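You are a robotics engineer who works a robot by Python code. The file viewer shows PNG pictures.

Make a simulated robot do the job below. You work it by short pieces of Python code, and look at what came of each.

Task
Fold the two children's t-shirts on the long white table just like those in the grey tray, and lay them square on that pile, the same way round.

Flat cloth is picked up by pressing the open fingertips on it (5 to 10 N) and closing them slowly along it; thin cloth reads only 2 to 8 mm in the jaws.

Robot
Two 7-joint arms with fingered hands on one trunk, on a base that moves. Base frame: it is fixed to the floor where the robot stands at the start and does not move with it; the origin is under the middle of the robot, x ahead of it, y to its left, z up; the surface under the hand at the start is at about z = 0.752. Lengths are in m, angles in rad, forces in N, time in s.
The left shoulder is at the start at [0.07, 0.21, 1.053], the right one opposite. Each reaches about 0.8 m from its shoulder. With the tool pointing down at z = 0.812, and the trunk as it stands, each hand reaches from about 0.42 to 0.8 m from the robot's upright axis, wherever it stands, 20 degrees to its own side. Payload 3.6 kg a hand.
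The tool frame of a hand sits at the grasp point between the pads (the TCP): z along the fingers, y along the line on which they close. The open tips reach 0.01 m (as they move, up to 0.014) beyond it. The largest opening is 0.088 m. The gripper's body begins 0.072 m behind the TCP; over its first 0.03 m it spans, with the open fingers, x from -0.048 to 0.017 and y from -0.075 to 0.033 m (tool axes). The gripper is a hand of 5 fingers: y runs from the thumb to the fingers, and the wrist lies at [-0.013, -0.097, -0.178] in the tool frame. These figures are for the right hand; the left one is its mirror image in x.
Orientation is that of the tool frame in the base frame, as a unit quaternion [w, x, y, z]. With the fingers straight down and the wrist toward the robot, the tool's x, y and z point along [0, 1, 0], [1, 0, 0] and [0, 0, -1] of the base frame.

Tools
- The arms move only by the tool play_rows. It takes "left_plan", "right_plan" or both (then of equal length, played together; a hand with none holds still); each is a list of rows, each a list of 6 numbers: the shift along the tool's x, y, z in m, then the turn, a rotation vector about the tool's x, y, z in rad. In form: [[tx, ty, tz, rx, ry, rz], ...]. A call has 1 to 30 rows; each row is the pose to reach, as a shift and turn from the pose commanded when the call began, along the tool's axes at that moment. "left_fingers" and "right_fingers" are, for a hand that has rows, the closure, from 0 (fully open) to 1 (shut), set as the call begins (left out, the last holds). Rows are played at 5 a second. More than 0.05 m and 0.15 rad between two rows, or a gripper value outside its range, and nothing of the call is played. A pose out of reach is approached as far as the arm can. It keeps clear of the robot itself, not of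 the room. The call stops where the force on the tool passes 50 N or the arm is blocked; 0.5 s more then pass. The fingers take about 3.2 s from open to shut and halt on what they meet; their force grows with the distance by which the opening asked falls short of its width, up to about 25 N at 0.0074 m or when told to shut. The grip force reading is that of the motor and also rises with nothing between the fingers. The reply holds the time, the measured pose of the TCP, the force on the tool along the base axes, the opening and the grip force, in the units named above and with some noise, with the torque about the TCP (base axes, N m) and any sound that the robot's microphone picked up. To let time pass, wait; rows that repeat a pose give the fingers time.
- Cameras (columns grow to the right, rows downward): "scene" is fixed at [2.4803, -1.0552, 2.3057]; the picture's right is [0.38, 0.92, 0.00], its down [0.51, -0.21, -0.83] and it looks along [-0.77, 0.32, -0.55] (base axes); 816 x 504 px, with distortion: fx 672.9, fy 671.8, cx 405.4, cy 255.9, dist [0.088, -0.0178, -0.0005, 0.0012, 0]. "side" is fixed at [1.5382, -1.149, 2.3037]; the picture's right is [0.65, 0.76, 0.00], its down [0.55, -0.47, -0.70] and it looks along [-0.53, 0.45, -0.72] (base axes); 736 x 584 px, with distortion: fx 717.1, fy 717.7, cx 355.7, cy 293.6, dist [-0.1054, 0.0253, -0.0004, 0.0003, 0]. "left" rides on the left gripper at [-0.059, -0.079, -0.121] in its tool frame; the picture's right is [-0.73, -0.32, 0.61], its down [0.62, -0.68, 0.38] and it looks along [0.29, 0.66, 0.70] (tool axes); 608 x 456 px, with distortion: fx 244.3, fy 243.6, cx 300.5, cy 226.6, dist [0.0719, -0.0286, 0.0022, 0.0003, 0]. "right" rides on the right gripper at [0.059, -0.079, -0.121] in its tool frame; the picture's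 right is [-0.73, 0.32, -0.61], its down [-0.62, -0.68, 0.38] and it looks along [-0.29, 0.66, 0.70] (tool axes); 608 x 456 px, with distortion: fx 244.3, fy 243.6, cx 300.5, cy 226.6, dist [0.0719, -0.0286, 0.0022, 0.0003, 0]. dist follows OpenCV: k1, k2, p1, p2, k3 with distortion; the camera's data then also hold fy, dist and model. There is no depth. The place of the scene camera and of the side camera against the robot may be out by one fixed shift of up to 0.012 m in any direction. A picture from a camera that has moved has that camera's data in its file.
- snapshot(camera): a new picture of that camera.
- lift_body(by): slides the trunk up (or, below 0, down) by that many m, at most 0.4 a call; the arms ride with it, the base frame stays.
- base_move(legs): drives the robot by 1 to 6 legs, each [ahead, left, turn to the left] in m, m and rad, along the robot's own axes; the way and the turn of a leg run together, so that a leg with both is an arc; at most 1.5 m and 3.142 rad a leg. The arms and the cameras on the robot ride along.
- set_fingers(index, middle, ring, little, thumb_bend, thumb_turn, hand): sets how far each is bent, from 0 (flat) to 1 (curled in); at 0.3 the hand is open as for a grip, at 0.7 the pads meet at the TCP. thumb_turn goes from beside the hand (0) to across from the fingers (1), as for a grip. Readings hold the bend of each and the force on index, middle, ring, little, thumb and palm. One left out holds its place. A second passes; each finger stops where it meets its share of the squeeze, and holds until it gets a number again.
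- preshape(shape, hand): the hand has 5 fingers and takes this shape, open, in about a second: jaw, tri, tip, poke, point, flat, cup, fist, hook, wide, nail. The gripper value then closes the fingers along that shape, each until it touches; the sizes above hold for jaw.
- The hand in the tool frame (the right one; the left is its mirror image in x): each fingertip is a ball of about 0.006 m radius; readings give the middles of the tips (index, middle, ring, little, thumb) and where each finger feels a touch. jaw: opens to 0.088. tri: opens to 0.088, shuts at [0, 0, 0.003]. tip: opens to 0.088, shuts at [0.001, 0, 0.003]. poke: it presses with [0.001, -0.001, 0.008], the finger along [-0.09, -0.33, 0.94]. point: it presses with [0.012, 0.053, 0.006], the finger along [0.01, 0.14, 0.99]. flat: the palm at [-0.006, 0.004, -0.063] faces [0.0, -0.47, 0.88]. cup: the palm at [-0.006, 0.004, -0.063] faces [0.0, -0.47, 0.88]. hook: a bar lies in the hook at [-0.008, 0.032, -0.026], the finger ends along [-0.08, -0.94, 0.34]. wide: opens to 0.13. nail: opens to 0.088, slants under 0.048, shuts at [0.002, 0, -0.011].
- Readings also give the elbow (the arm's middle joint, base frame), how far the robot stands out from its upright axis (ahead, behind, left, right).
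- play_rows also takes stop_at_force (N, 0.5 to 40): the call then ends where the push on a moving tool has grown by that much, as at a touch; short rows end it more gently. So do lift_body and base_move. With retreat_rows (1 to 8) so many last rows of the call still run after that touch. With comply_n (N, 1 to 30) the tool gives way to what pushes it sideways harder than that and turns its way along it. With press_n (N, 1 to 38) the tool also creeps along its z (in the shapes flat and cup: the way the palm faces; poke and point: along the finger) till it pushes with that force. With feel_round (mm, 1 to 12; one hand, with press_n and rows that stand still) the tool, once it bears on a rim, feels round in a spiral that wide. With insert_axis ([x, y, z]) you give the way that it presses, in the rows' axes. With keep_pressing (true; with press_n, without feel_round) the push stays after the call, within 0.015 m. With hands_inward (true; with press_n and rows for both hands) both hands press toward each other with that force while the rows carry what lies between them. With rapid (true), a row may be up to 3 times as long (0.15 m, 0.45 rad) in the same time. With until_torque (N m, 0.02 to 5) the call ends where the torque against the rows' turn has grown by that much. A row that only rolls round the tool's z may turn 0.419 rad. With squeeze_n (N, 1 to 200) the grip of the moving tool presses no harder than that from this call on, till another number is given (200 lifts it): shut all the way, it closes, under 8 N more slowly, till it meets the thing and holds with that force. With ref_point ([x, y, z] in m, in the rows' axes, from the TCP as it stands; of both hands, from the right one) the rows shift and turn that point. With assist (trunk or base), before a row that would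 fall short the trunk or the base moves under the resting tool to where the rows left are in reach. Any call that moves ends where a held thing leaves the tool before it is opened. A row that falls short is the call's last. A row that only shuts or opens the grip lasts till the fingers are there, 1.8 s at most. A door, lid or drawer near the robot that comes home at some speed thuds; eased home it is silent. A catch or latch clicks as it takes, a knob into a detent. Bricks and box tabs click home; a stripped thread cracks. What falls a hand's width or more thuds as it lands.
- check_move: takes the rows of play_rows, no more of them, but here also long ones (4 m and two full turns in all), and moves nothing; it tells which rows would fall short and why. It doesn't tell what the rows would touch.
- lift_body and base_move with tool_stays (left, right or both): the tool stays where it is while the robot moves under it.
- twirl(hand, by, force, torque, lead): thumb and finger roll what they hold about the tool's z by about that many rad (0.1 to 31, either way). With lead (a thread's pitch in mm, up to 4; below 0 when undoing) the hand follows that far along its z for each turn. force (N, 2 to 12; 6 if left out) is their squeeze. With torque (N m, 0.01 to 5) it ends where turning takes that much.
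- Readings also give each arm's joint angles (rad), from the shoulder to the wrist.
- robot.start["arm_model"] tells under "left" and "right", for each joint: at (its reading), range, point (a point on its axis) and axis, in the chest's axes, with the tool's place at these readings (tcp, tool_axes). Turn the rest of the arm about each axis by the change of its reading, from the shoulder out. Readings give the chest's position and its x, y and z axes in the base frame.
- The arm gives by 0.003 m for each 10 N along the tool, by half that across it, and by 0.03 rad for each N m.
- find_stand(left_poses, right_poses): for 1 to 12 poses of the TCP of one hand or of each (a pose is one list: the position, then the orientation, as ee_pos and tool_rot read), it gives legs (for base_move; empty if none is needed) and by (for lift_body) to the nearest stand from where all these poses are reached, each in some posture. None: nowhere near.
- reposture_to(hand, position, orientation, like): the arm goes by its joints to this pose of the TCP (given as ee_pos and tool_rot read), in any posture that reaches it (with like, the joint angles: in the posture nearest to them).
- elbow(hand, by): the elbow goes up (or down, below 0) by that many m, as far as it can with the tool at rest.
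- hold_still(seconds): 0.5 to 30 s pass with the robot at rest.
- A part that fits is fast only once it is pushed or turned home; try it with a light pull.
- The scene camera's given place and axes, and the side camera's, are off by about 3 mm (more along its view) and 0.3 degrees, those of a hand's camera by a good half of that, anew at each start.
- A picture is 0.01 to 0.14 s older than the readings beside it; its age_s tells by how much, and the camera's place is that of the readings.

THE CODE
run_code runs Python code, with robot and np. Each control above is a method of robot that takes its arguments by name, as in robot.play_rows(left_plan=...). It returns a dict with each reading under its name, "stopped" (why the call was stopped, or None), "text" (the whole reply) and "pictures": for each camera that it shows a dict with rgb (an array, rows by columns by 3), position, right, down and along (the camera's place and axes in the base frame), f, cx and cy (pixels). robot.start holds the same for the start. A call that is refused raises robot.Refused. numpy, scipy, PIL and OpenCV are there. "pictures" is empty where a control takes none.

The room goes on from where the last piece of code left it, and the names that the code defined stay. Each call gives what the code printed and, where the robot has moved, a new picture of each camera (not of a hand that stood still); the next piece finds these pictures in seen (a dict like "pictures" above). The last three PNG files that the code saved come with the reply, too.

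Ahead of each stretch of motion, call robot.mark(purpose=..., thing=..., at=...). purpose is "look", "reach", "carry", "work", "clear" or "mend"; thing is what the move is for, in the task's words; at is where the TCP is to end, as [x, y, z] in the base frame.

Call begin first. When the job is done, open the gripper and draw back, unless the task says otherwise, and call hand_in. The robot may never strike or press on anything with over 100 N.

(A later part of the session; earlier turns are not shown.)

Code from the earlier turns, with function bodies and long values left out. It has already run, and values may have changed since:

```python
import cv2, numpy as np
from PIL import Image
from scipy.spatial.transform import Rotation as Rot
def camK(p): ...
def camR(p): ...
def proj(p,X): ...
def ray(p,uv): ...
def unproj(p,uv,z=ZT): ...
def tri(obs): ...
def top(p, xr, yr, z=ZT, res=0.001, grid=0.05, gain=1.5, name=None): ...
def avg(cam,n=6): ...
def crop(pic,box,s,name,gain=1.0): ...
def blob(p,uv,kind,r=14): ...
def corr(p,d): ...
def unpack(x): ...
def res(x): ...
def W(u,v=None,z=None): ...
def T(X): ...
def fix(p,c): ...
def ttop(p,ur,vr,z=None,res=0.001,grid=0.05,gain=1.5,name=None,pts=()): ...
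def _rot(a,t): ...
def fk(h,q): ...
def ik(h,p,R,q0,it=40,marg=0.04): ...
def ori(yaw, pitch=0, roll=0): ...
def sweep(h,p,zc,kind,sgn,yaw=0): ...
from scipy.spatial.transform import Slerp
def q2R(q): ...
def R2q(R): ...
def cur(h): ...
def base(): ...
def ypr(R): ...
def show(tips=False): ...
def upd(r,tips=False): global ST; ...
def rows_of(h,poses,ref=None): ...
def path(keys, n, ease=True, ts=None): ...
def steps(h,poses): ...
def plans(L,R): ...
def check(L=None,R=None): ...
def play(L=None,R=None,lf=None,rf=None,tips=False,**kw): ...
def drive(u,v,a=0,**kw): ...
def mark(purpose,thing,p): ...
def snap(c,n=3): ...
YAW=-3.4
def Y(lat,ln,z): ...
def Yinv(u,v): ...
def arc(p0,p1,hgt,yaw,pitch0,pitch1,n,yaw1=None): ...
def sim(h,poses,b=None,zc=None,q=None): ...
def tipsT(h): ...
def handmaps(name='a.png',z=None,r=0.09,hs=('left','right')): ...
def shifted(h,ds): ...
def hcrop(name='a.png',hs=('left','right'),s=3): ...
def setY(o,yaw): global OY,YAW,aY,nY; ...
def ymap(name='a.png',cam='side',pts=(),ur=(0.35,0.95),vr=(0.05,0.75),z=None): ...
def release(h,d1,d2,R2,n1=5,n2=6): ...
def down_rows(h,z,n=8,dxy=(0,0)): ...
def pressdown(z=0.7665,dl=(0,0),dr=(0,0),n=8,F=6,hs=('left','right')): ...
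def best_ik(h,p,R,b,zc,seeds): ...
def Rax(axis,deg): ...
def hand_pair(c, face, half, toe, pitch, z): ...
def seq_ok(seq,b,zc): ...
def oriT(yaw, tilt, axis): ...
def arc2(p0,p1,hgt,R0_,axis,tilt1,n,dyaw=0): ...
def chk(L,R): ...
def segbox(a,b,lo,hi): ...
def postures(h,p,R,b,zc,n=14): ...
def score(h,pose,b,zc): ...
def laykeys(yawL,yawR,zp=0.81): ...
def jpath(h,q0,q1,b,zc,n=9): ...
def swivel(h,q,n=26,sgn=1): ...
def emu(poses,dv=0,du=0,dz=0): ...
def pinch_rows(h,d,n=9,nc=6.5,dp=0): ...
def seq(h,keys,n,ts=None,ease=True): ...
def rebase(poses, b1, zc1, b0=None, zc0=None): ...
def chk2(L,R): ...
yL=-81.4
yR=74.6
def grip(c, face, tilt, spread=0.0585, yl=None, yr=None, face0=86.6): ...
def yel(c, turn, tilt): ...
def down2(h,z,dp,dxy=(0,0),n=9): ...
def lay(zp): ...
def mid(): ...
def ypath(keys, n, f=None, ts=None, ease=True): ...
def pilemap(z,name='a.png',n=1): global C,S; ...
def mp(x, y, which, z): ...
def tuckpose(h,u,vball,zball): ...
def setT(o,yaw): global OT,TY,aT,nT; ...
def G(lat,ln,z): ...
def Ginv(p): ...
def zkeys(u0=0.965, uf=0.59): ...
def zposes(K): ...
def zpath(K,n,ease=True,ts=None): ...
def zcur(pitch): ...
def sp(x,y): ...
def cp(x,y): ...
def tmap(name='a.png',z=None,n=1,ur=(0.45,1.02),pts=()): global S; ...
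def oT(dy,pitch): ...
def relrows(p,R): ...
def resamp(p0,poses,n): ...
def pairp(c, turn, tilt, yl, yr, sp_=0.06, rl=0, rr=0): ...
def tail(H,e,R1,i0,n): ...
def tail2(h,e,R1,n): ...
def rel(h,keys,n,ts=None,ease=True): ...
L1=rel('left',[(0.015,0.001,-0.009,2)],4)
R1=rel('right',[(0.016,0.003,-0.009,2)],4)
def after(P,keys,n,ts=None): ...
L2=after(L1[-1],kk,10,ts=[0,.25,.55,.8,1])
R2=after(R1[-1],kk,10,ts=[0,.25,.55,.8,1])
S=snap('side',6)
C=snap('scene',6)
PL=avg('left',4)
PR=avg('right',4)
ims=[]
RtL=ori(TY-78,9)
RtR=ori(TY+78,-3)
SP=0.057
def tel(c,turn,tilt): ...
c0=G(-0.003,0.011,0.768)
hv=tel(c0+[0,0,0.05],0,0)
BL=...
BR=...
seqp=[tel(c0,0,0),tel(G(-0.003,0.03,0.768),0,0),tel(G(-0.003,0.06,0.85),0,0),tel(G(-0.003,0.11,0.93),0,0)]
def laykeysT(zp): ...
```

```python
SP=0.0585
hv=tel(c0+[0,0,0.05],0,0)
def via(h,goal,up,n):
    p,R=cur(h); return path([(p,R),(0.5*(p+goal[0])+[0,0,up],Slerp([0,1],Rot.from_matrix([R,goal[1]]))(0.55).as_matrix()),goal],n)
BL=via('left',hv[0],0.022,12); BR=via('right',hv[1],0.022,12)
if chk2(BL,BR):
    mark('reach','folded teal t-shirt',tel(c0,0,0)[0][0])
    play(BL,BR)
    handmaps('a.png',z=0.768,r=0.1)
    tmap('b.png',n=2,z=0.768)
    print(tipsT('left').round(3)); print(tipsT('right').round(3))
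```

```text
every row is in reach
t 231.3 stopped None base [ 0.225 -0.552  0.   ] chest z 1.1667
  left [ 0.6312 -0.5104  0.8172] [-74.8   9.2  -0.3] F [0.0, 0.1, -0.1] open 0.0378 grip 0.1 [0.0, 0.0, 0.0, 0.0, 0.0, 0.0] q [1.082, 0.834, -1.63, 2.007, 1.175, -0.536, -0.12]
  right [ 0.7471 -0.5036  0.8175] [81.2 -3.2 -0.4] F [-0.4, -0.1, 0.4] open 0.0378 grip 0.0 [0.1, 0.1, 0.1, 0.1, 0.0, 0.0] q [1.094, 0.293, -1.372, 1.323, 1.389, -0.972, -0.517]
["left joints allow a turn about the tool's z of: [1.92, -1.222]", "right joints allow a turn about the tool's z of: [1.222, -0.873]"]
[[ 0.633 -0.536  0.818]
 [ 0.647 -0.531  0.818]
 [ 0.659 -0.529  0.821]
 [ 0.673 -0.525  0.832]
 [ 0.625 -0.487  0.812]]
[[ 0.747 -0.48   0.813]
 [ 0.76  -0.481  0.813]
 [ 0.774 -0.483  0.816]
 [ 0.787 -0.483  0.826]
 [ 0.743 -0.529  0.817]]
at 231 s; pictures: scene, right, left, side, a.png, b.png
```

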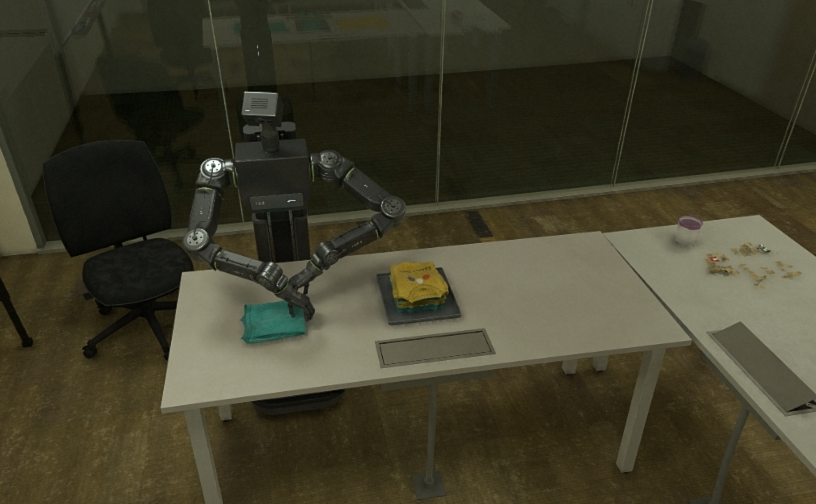

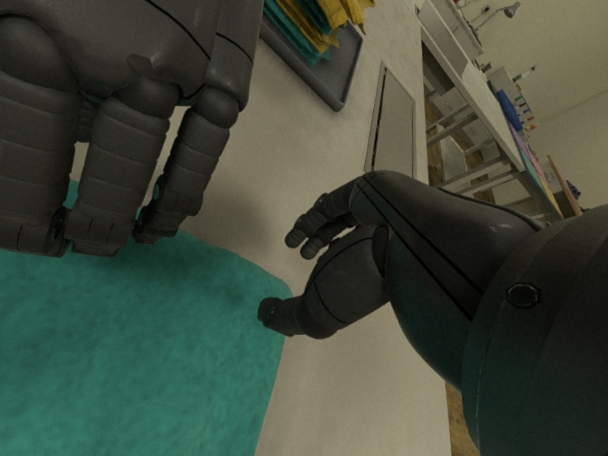

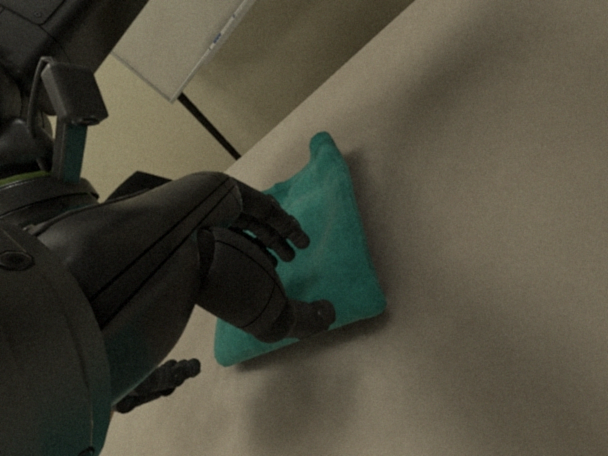

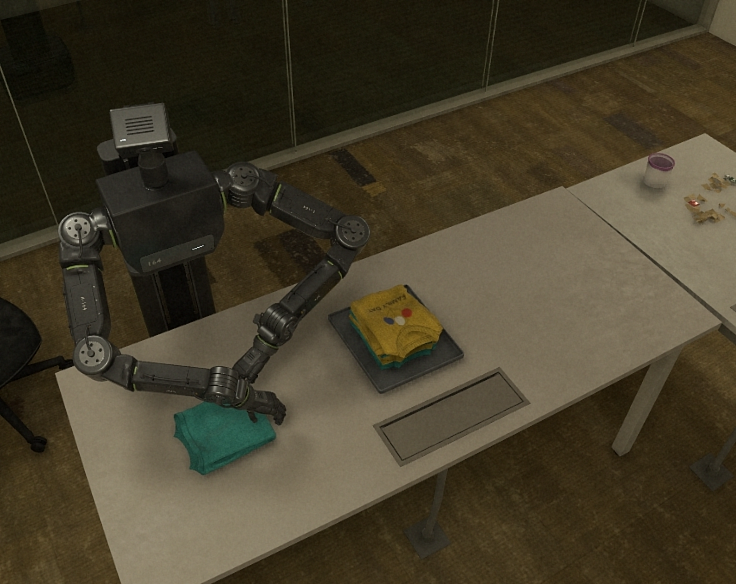

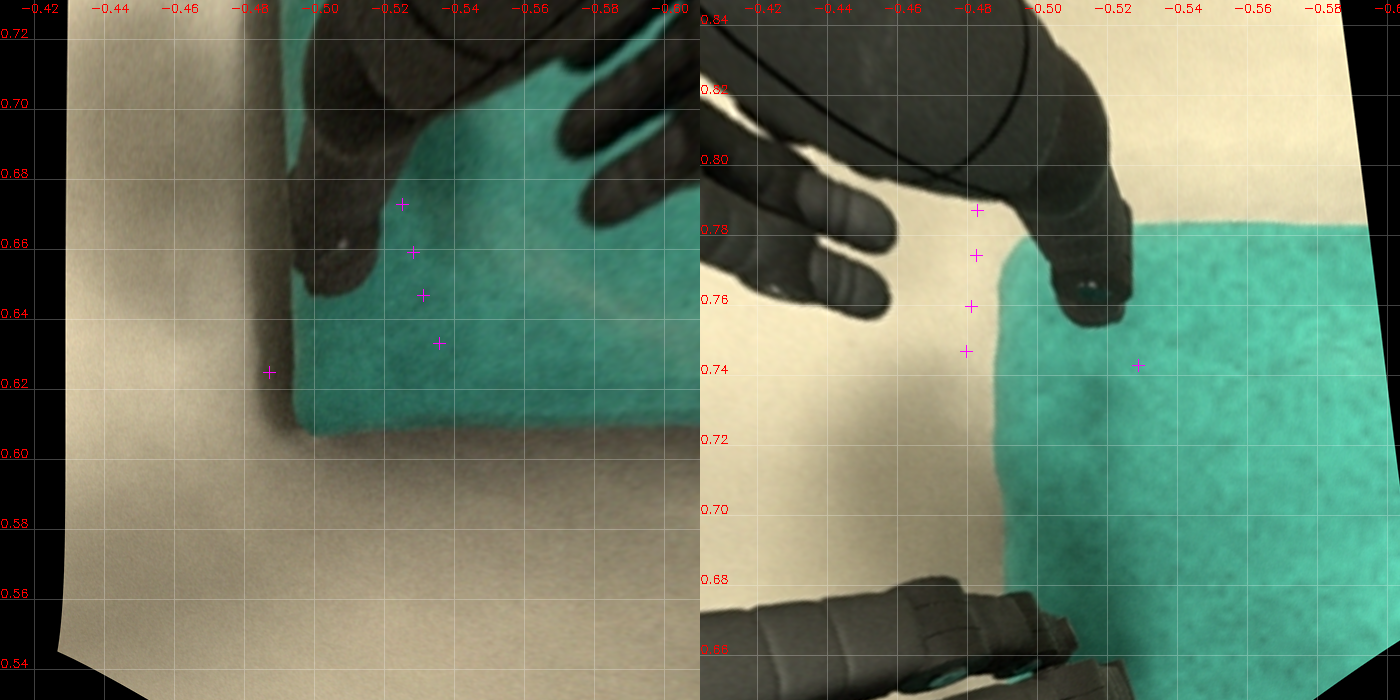

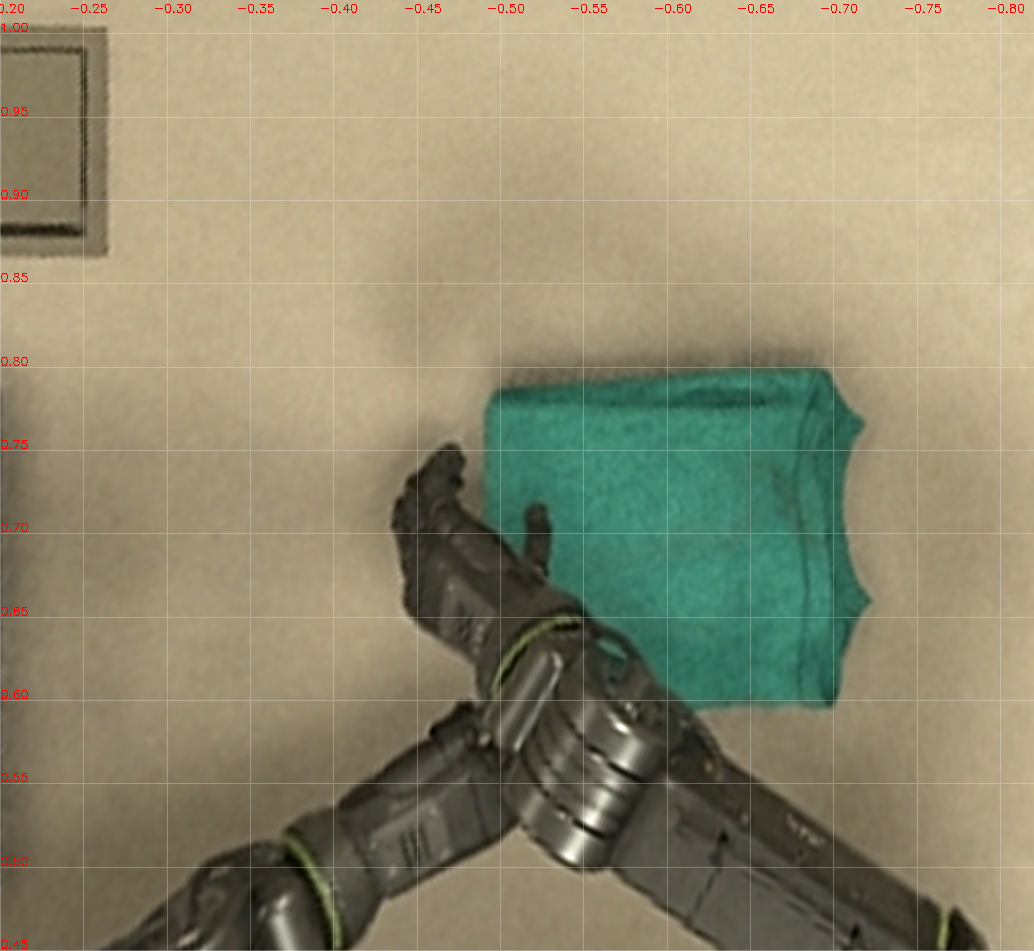

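```python
(a,Ra),(b_,Rb)=cur('left'),cur('right')
gl=(np.array([a[0],a[1]+0.004,0.786]),RtL); gr=(np.array([b_[0]+0.003,b_[1]+0.001,0.786]),RtR)
play(path([cur('left'),gl],4),path([cur('right'),gr],4))
pressdown(z=0.771,F=7)
print(tipsT('left').round(4)); print(tipsT('right').round(4))
hcrop('a.png')
```

```text
t 232.6 stopped None base [ 0.225 -0.552  0.   ] chest z 1.1667
  left [ 0.6308 -0.5066  0.7862] [-74.8   8.8  -0. ] F [0.1, -0.1, 0.0] open 0.0378 grip 0.0 [0.0, 0.0, 0.1, 0.0, 0.1, 0.0] q [1.031, 0.815, -1.653, 1.941, 1.159, -0.485, -0.168]
  right [ 0.75   -0.5027  0.786 ] [81.2 -3.2  0.3] F [-0.8, -0.3, 0.4] open 0.0378 grip 0.1 [0.0, 0.0, 0.0, 0.0, 0.0, 0.0] q [1.047, 0.255, -1.372, 1.222, 1.4, -0.937, -0.595]
["left joints allow a turn about the tool's z of: [2.094, -1.222]", "right joints allow a turn about the tool's z of: [1.396, -0.698]"]
t 235.0 stopped None base [ 0.225 -0.552  0.   ] chest z 1.1669
  left [ 0.631  -0.5077  0.7661] [-74.8   8.8  -0. ] F [-0.6, 1.5, 7.4] open 0.0357 grip 0.1 [0.1, 0.0, 0.0, 0.1, 4.8, 0.0] q [1.0, 0.787, -1.667, 1.88, 1.161, -0.45, -0.204]
  right [ 0.7492 -0.5023  0.7668] [81.2 -3.5  0.2] F [-1.6, 0.5, 8.2] open 0.037 grip 0.0 [0.0, 0.0, 0.0, 0.0, 0.0, 0.0] q [1.018, 0.229, -1.374, 1.159, 1.396, -0.913, -0.641]
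["left joints allow a turn about the tool's z of: [0.0, -1.396]", "right joints allow a turn about the tool's z of: [1.92, -0.698]"]
[[ 0.6334 -0.5327  0.7665]
 [ 0.6469 -0.5287  0.7668]
 [ 0.6592 -0.5258  0.7697]
 [ 0.6726 -0.5227  0.7811]
 [ 0.6248 -0.4844  0.7599]]
[[ 0.7488 -0.4783  0.7624]
 [ 0.7619 -0.4798  0.7624]
 [ 0.7763 -0.4812  0.7649]
 [ 0.7892 -0.4814  0.7751]
 [ 0.7456 -0.5269  0.7657]]
at 236 s; pictures: scene, right, left, side, a.png
```

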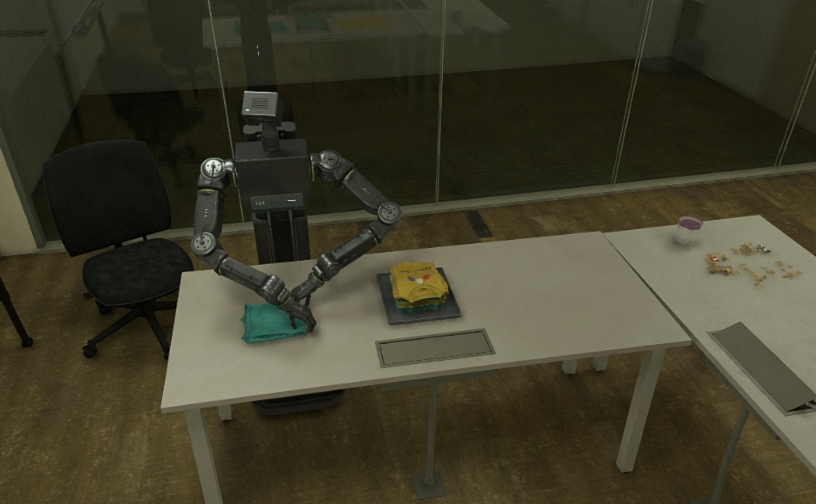

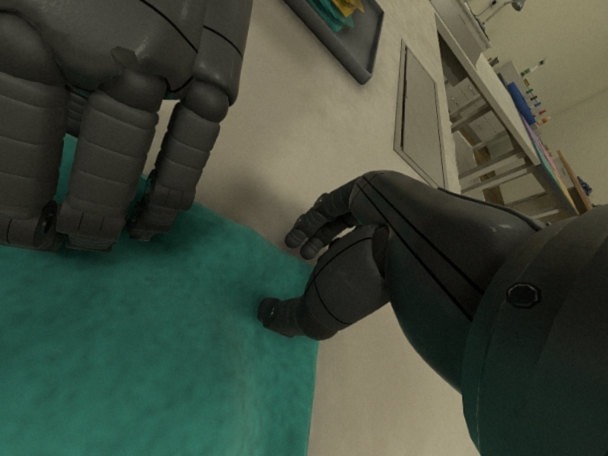

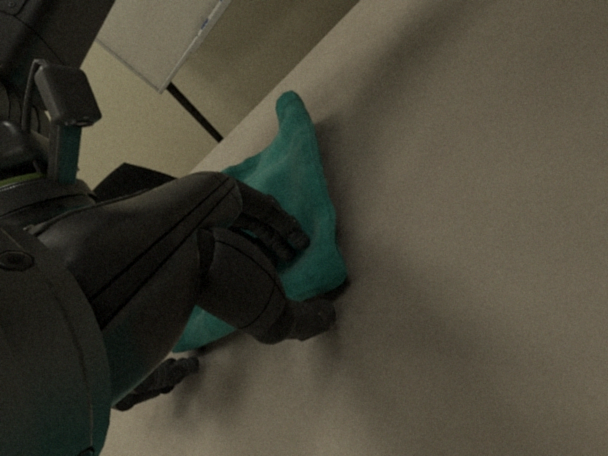

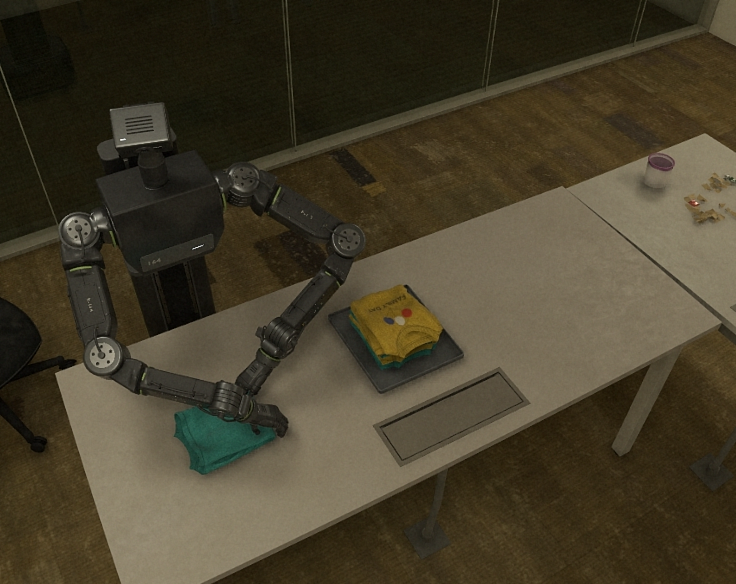

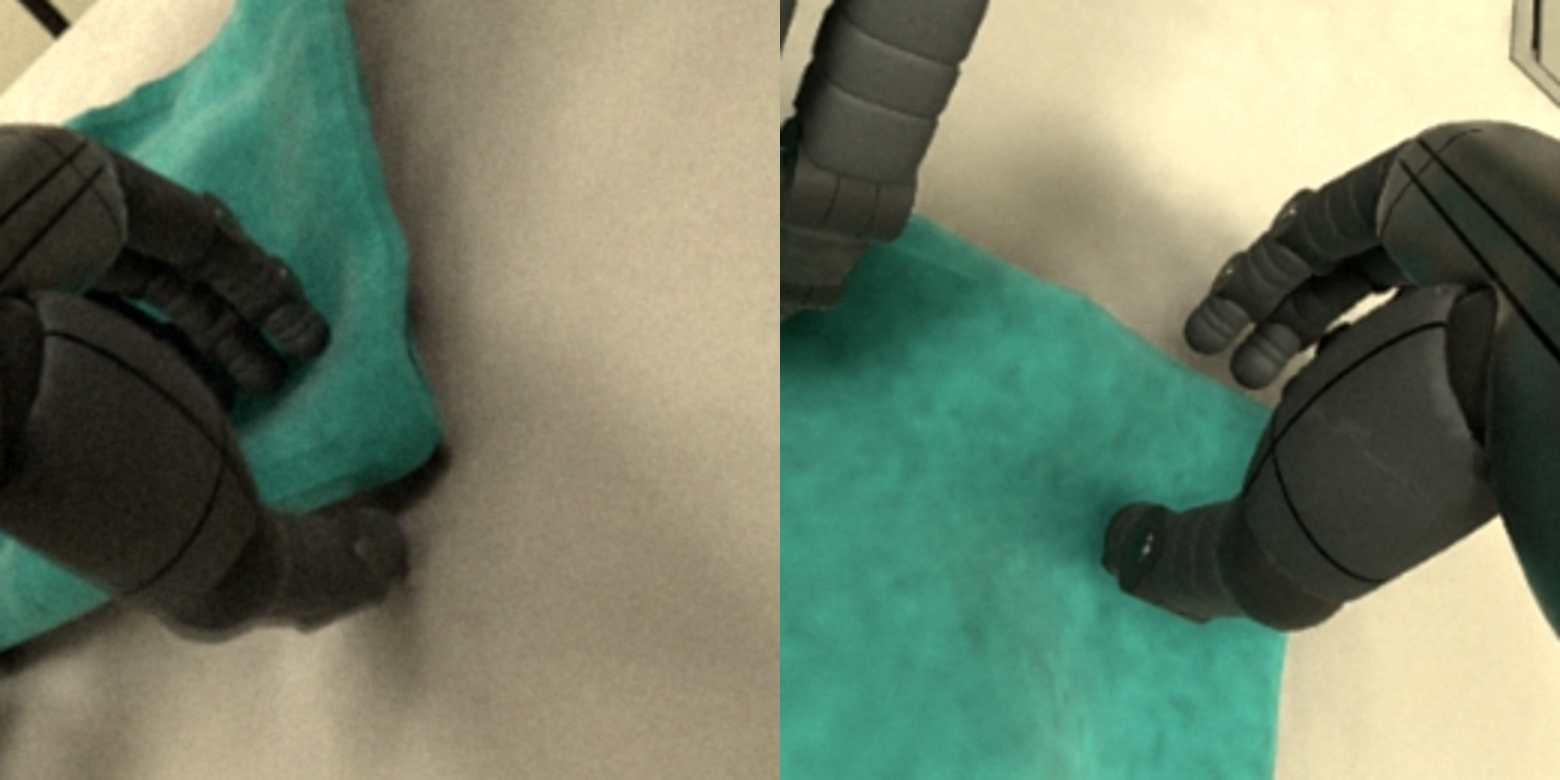

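```python
mark('work','folded teal t-shirt',cur('left')[0]+cur('left')[1][:,1]*0.02)
play(pinch_rows('left',+0.020,dp=0),pinch_rows('right',-0.018,dp=-2),lf=1.0,rf=1.0,press_n=6)
hcrop('a.png')
print(tipsT('left').round(4)); print(tipsT('right').round(4))
```

```text
t 238.3 stopped None base [ 0.225 -0.552  0.   ] chest z 1.1668
  left [ 0.6365 -0.5267  0.7682] [-75.    9.1   0.2] F [1.5, 0.4, 6.6] open 0.0 grip 25.4 [0.1, 0.0, 0.0, 0.1, 0.1, 0.1] q [0.995, 0.733, -1.646, 1.857, 1.126, -0.471, -0.162]
  right [ 0.7467 -0.5201  0.7677] [81.1 -4.8  0.2] F [-2.0, 0.2, 5.7] open 0.0002 grip 25.2 [0.1, 0.0, 0.0, 0.1, 0.0, 0.0] q [1.019, 0.274, -1.377, 1.211, 1.384, -0.935, -0.623]
["left joints allow a turn about the tool's z of: [1.745, -1.571]", "right joints allow a turn about the tool's z of: [1.047, -0.698]"]
[[ 0.6304 -0.5306  0.7654]
 [ 0.6458 -0.5265  0.7658]
 [ 0.6597 -0.522   0.768 ]
 [ 0.6707 -0.5156  0.7775]
 [ 0.6362 -0.5126  0.7632]]
[[ 0.7408 -0.5176  0.7654]
 [ 0.7567 -0.5201  0.7642]
 [ 0.7707 -0.524   0.7675]
 [ 0.7826 -0.5249  0.7776]
 [ 0.7456 -0.5336  0.7655]]
at 239 s; pictures: scene, right, left, side, a.png
```

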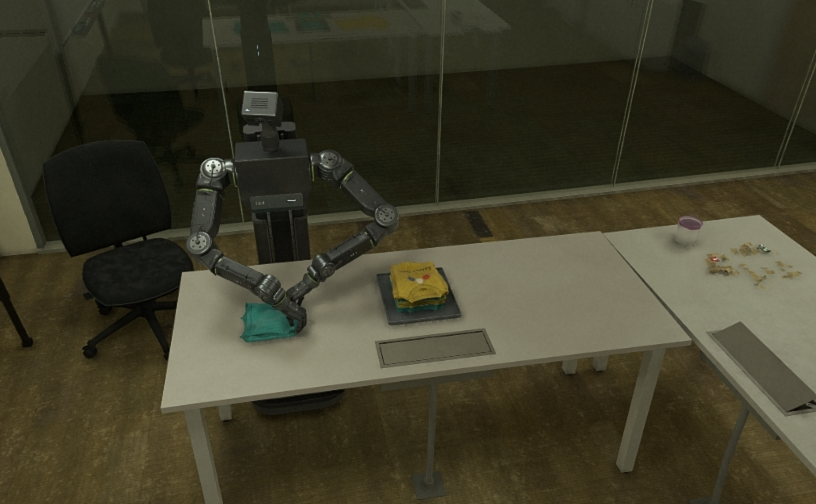

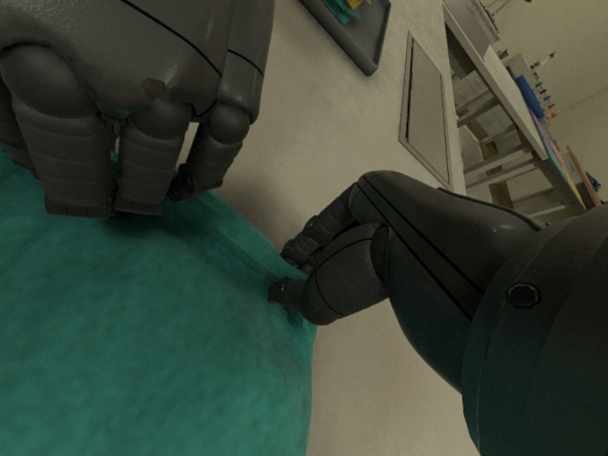

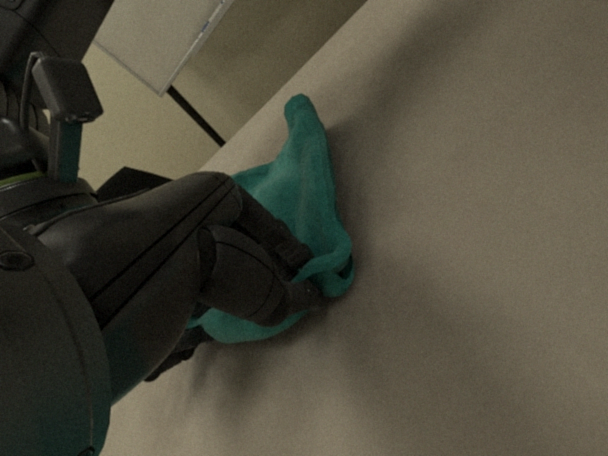

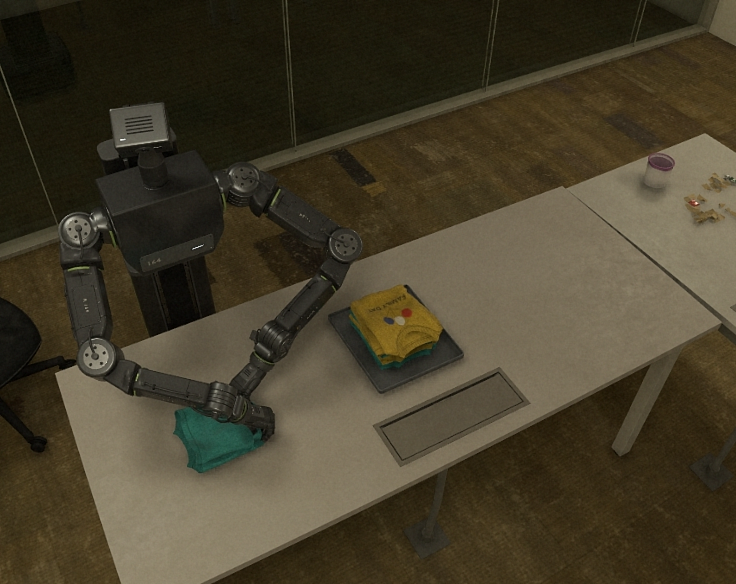

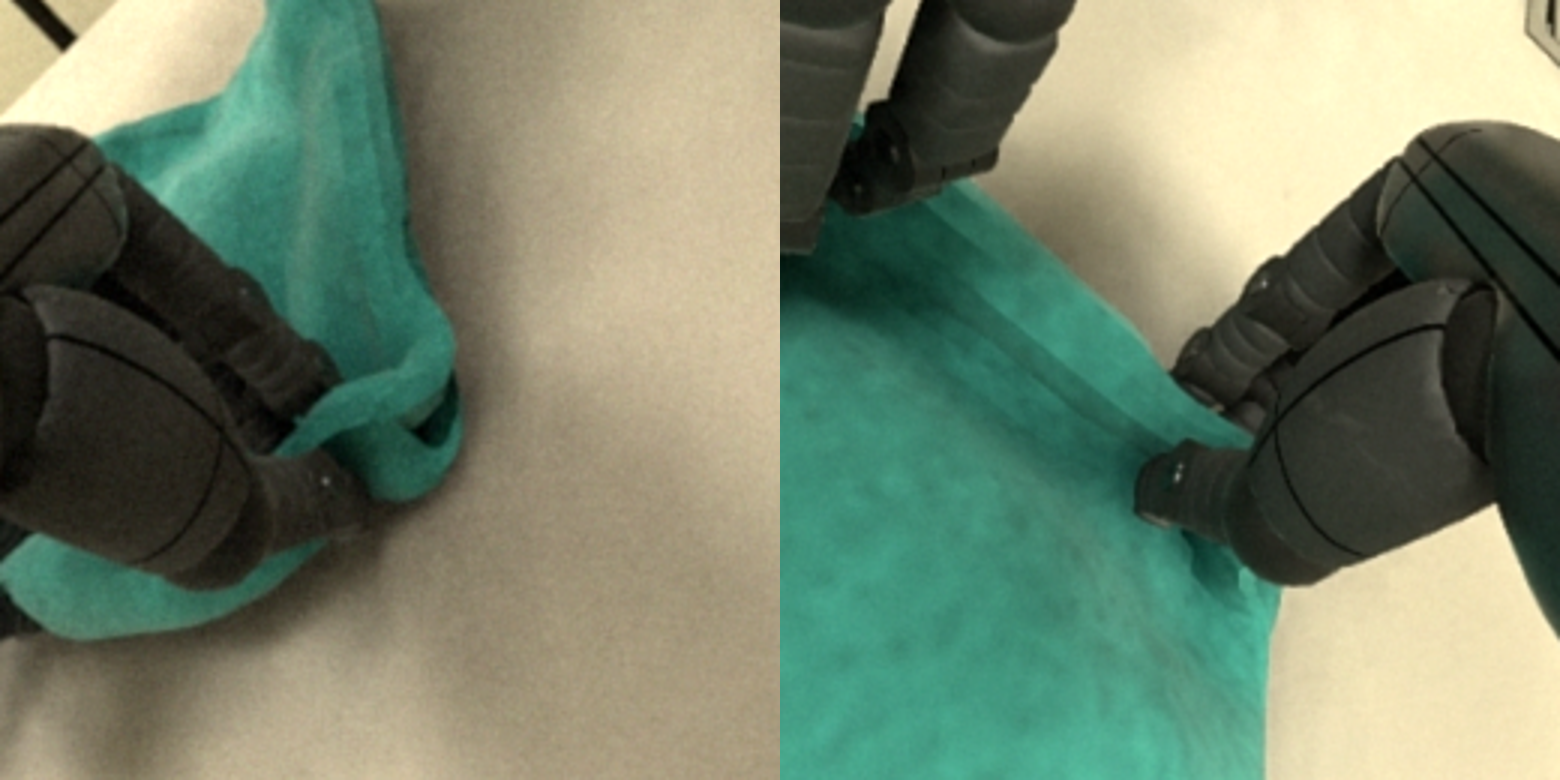

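```python
(a,Ra),(b_,Rb)=cur('left'),cur('right'); cm=(a+b_)/2; print(Ginv(cm),np.linalg.norm(a-b_),np.degrees(np.arctan2(*(b_-a)[1::-1])))
RtL,RtR=Ra.copy(),Rb.copy(); SP=0.0565
lat0=Ginv(cm)[0]
keys=[(*cm,0,0),(*G(lat0,0.04,0.81),0,0),(*G(lat0,0.075,0.885),0,0),(*G(lat0,0.125,0.945),0,0)]
L,R_=ypath(keys,14,f=tel)
print(steps('left',L),steps('right',R_))
if chk2(L,R_):
    mark('carry','folded teal t-shirt',[0.535,0.0,0.875])
    play(L,R_)
    S=snap('side',2); crop(S,(130,280,380,490),5,'a.png',1.9)
    C=snap('scene',2); crop(C,(205,230,380,360),7,'b.png',1.7)
```

```text
[-0.0019  0.0273] 0.1103718714165887 3.397252592719413
(np.float64(0.02473816650369136), 0.0) (np.float64(0.02473816650369136), 0.0)
every row is in reach
t 242.7 stopped None base [ 0.225 -0.552  0.   ] chest z 1.167
  left [ 0.6407 -0.624   0.9422] [-74.9   8.9   0.1] F [1.2, -0.4, -0.5] open 0.0 grip 25.2 [0.0, 0.0, 0.1, 0.0, 0.0, 0.0] q [1.272, 0.511, -1.454, 2.018, 1.15, -0.866, 0.232]
  right [ 0.7543 -0.6185  0.943 ] [81.2 -4.8  0.3] F [-1.6, 0.2, 0.2] open 0.0 grip 24.9 [0.0, 0.0, 0.0, 0.0, 0.0, 0.0] q [1.3, 0.613, -1.295, 1.567, 1.632, -1.196, -0.545]
["left joints allow a turn about the tool's z of: [1.92, -2.793]", "right joints allow a turn about the tool's z of: [1.047, -0.873]"]
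at 243 s; pictures: scene, right, left, side, a.png, b.png
```

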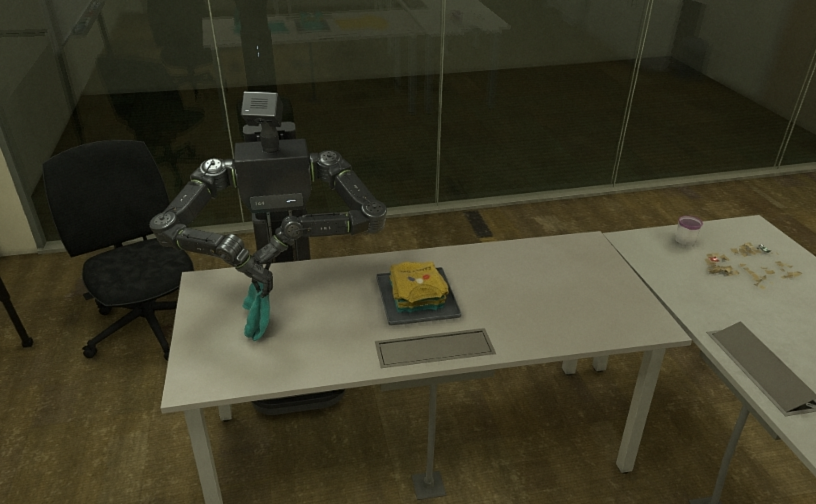

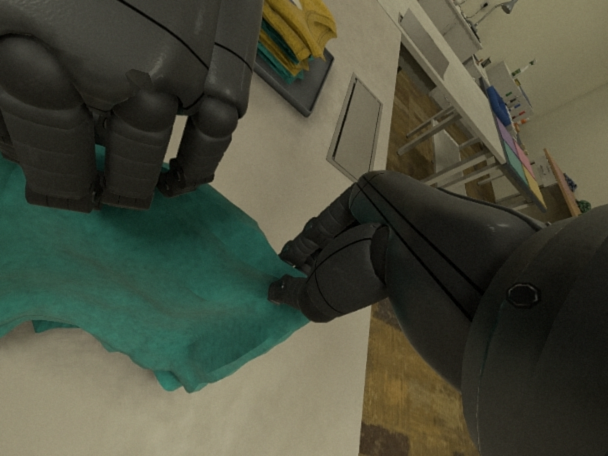

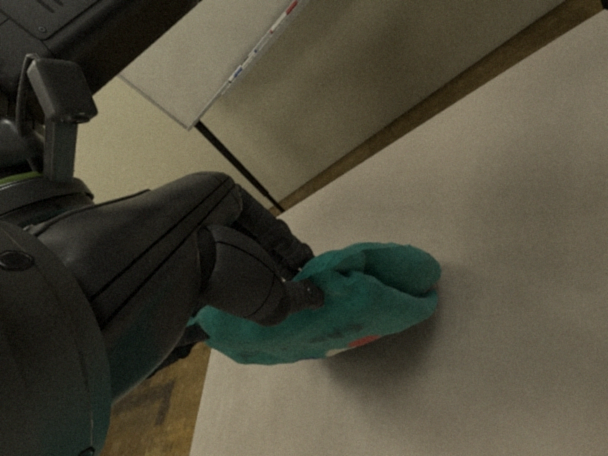

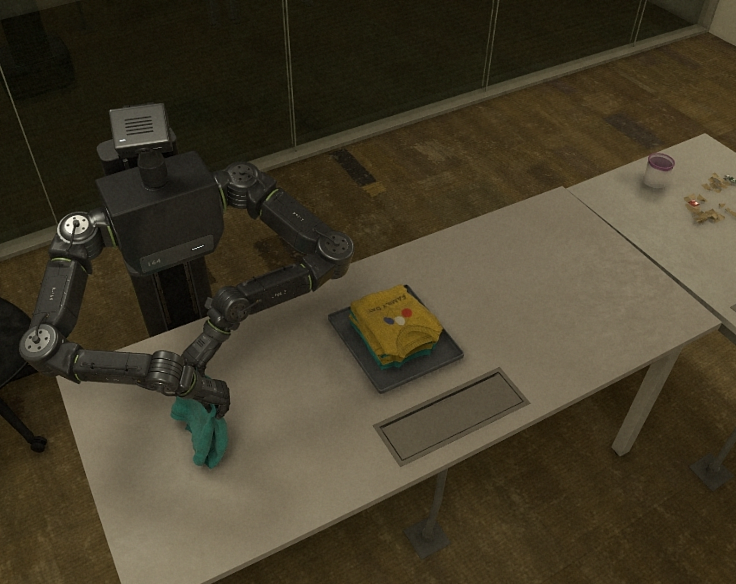

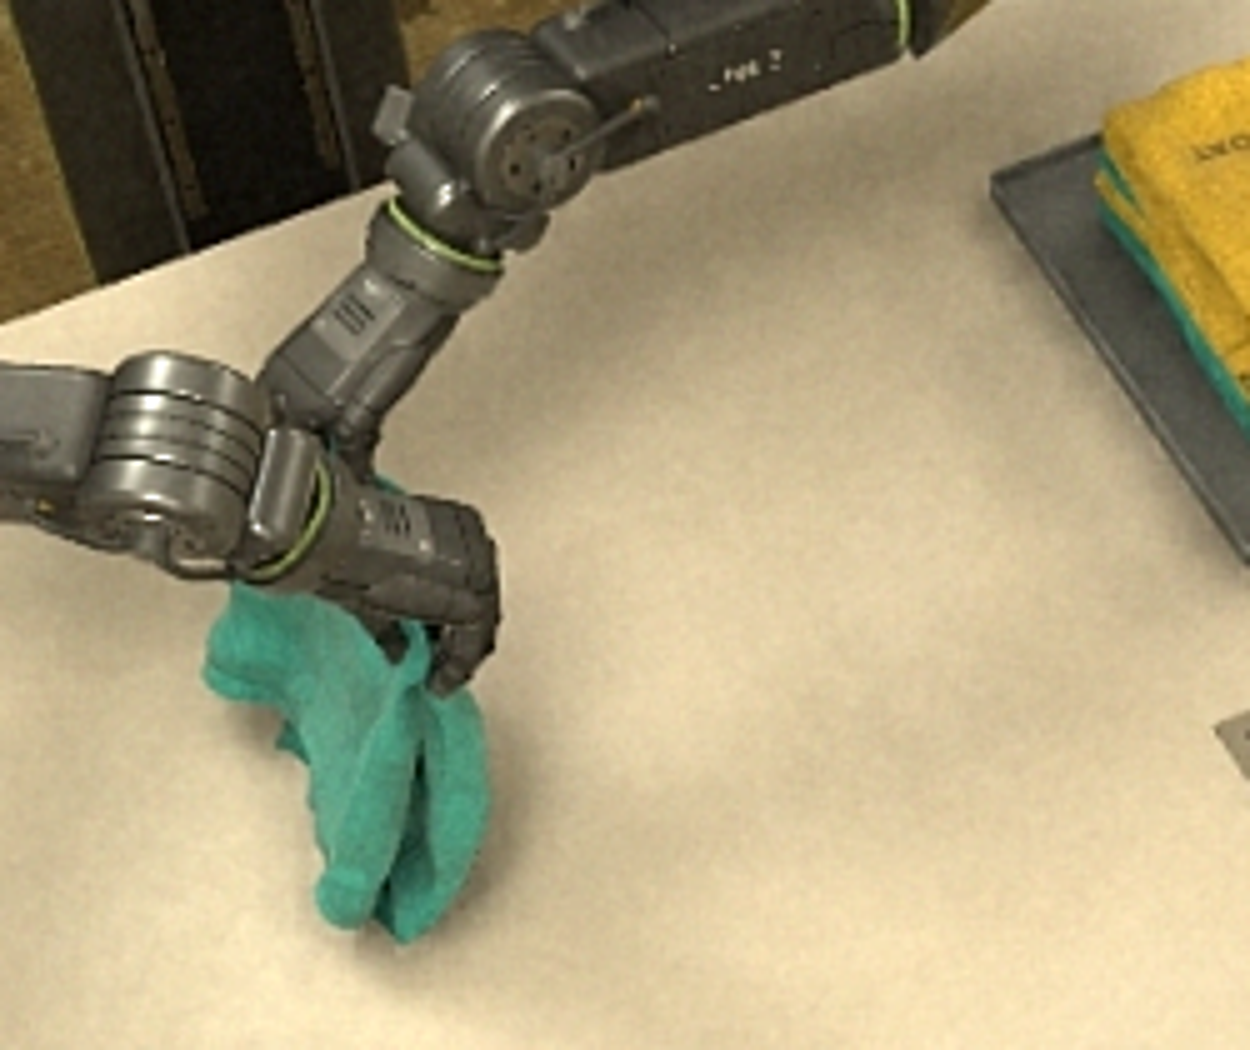

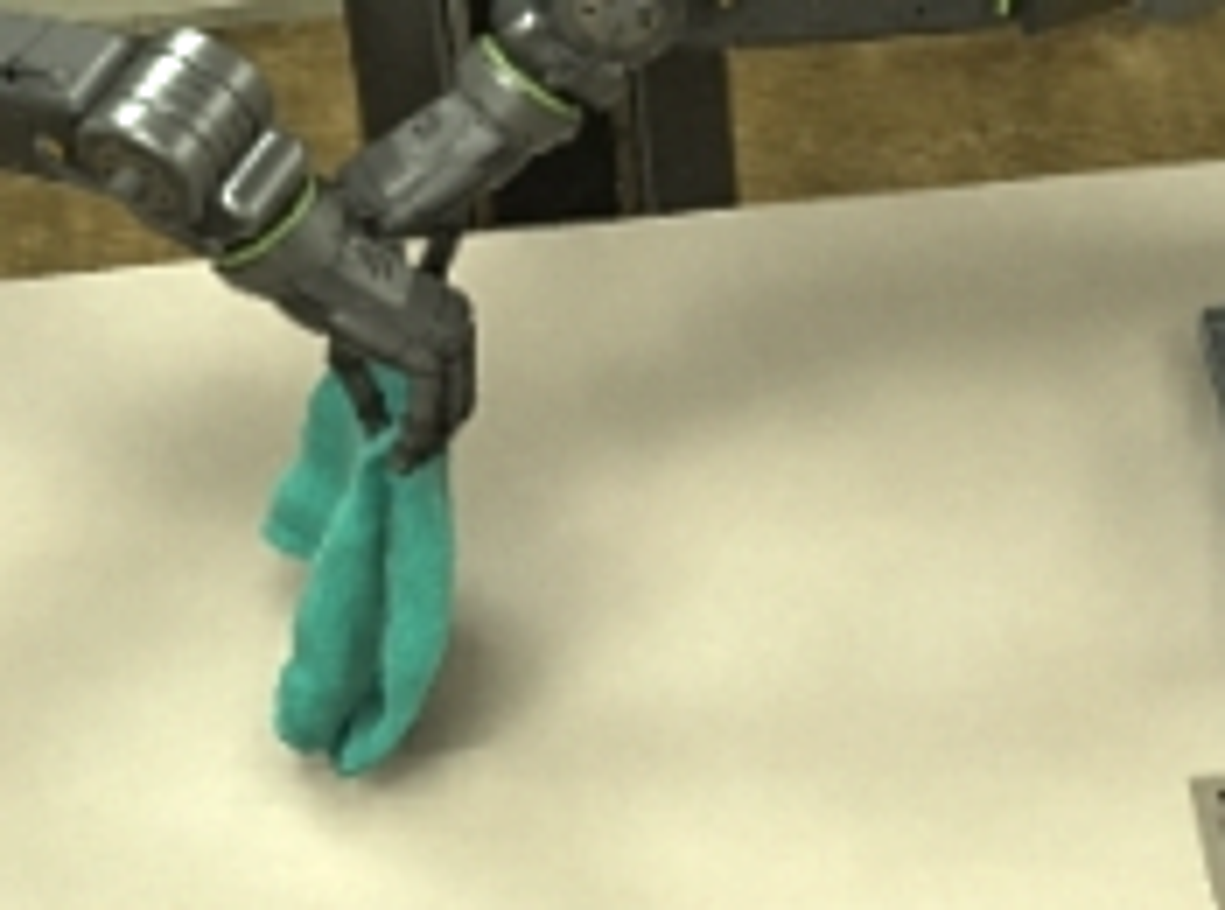

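```python
upd(robot.lift_body(by=0.115))
drive(0.2,0.085,-0.6)
S=snap('side',3); crop(S,(230,200,490,420),5,'a.png',1.9)
C=snap('scene',3); crop(C,(300,180,490,340),6,'b.png',1.7)
```

```text
t 244.6 stopped None base [ 0.225 -0.552  0.   ] chest z 1.2824
  left [ 0.6403 -0.6243  1.0567] [-74.9   8.9   0.1] F [1.0, -0.4, -0.5] open 0.0 grip 24.9 [0.0, 0.0, 0.0, 0.0, 0.0, 0.0] q [1.271, 0.51, -1.456, 2.018, 1.148, -0.864, 0.232]
  right [ 0.754  -0.6187  1.0575] [81.2 -4.8  0.3] F [-1.3, 0.1, -0.5] open 0.0 grip 24.8 [0.0, 0.0, 0.0, 0.0, 0.1, 0.1] q [1.297, 0.613, -1.295, 1.569, 1.63, -1.196, -0.545]
t 249.1 stopped None base [ 0.197  0.085 -0.605] chest z 1.2823
  left [ 0.5027 -0.2139  1.0574] [-109.3    9.     0.2] F [0.7, -0.8, -0.6] open 0.0 grip 25.1 [0.0, 0.0, 0.0, 0.0, 0.0, 0.0] q [1.271, 0.51, -1.454, 2.019, 1.148, -0.866, 0.234]
  right [ 0.5994 -0.2737  1.0575] [46.9 -5.1  0.2] F [-0.9, 1.2, -0.6] open 0.0 grip 25.0 [0.1, 0.0, 0.0, 0.1, 0.0, 0.0] q [1.3, 0.613, -1.297, 1.569, 1.627, -1.197, -0.543]
at 250 s; pictures: scene, right, left, side, a.png, b.png
```

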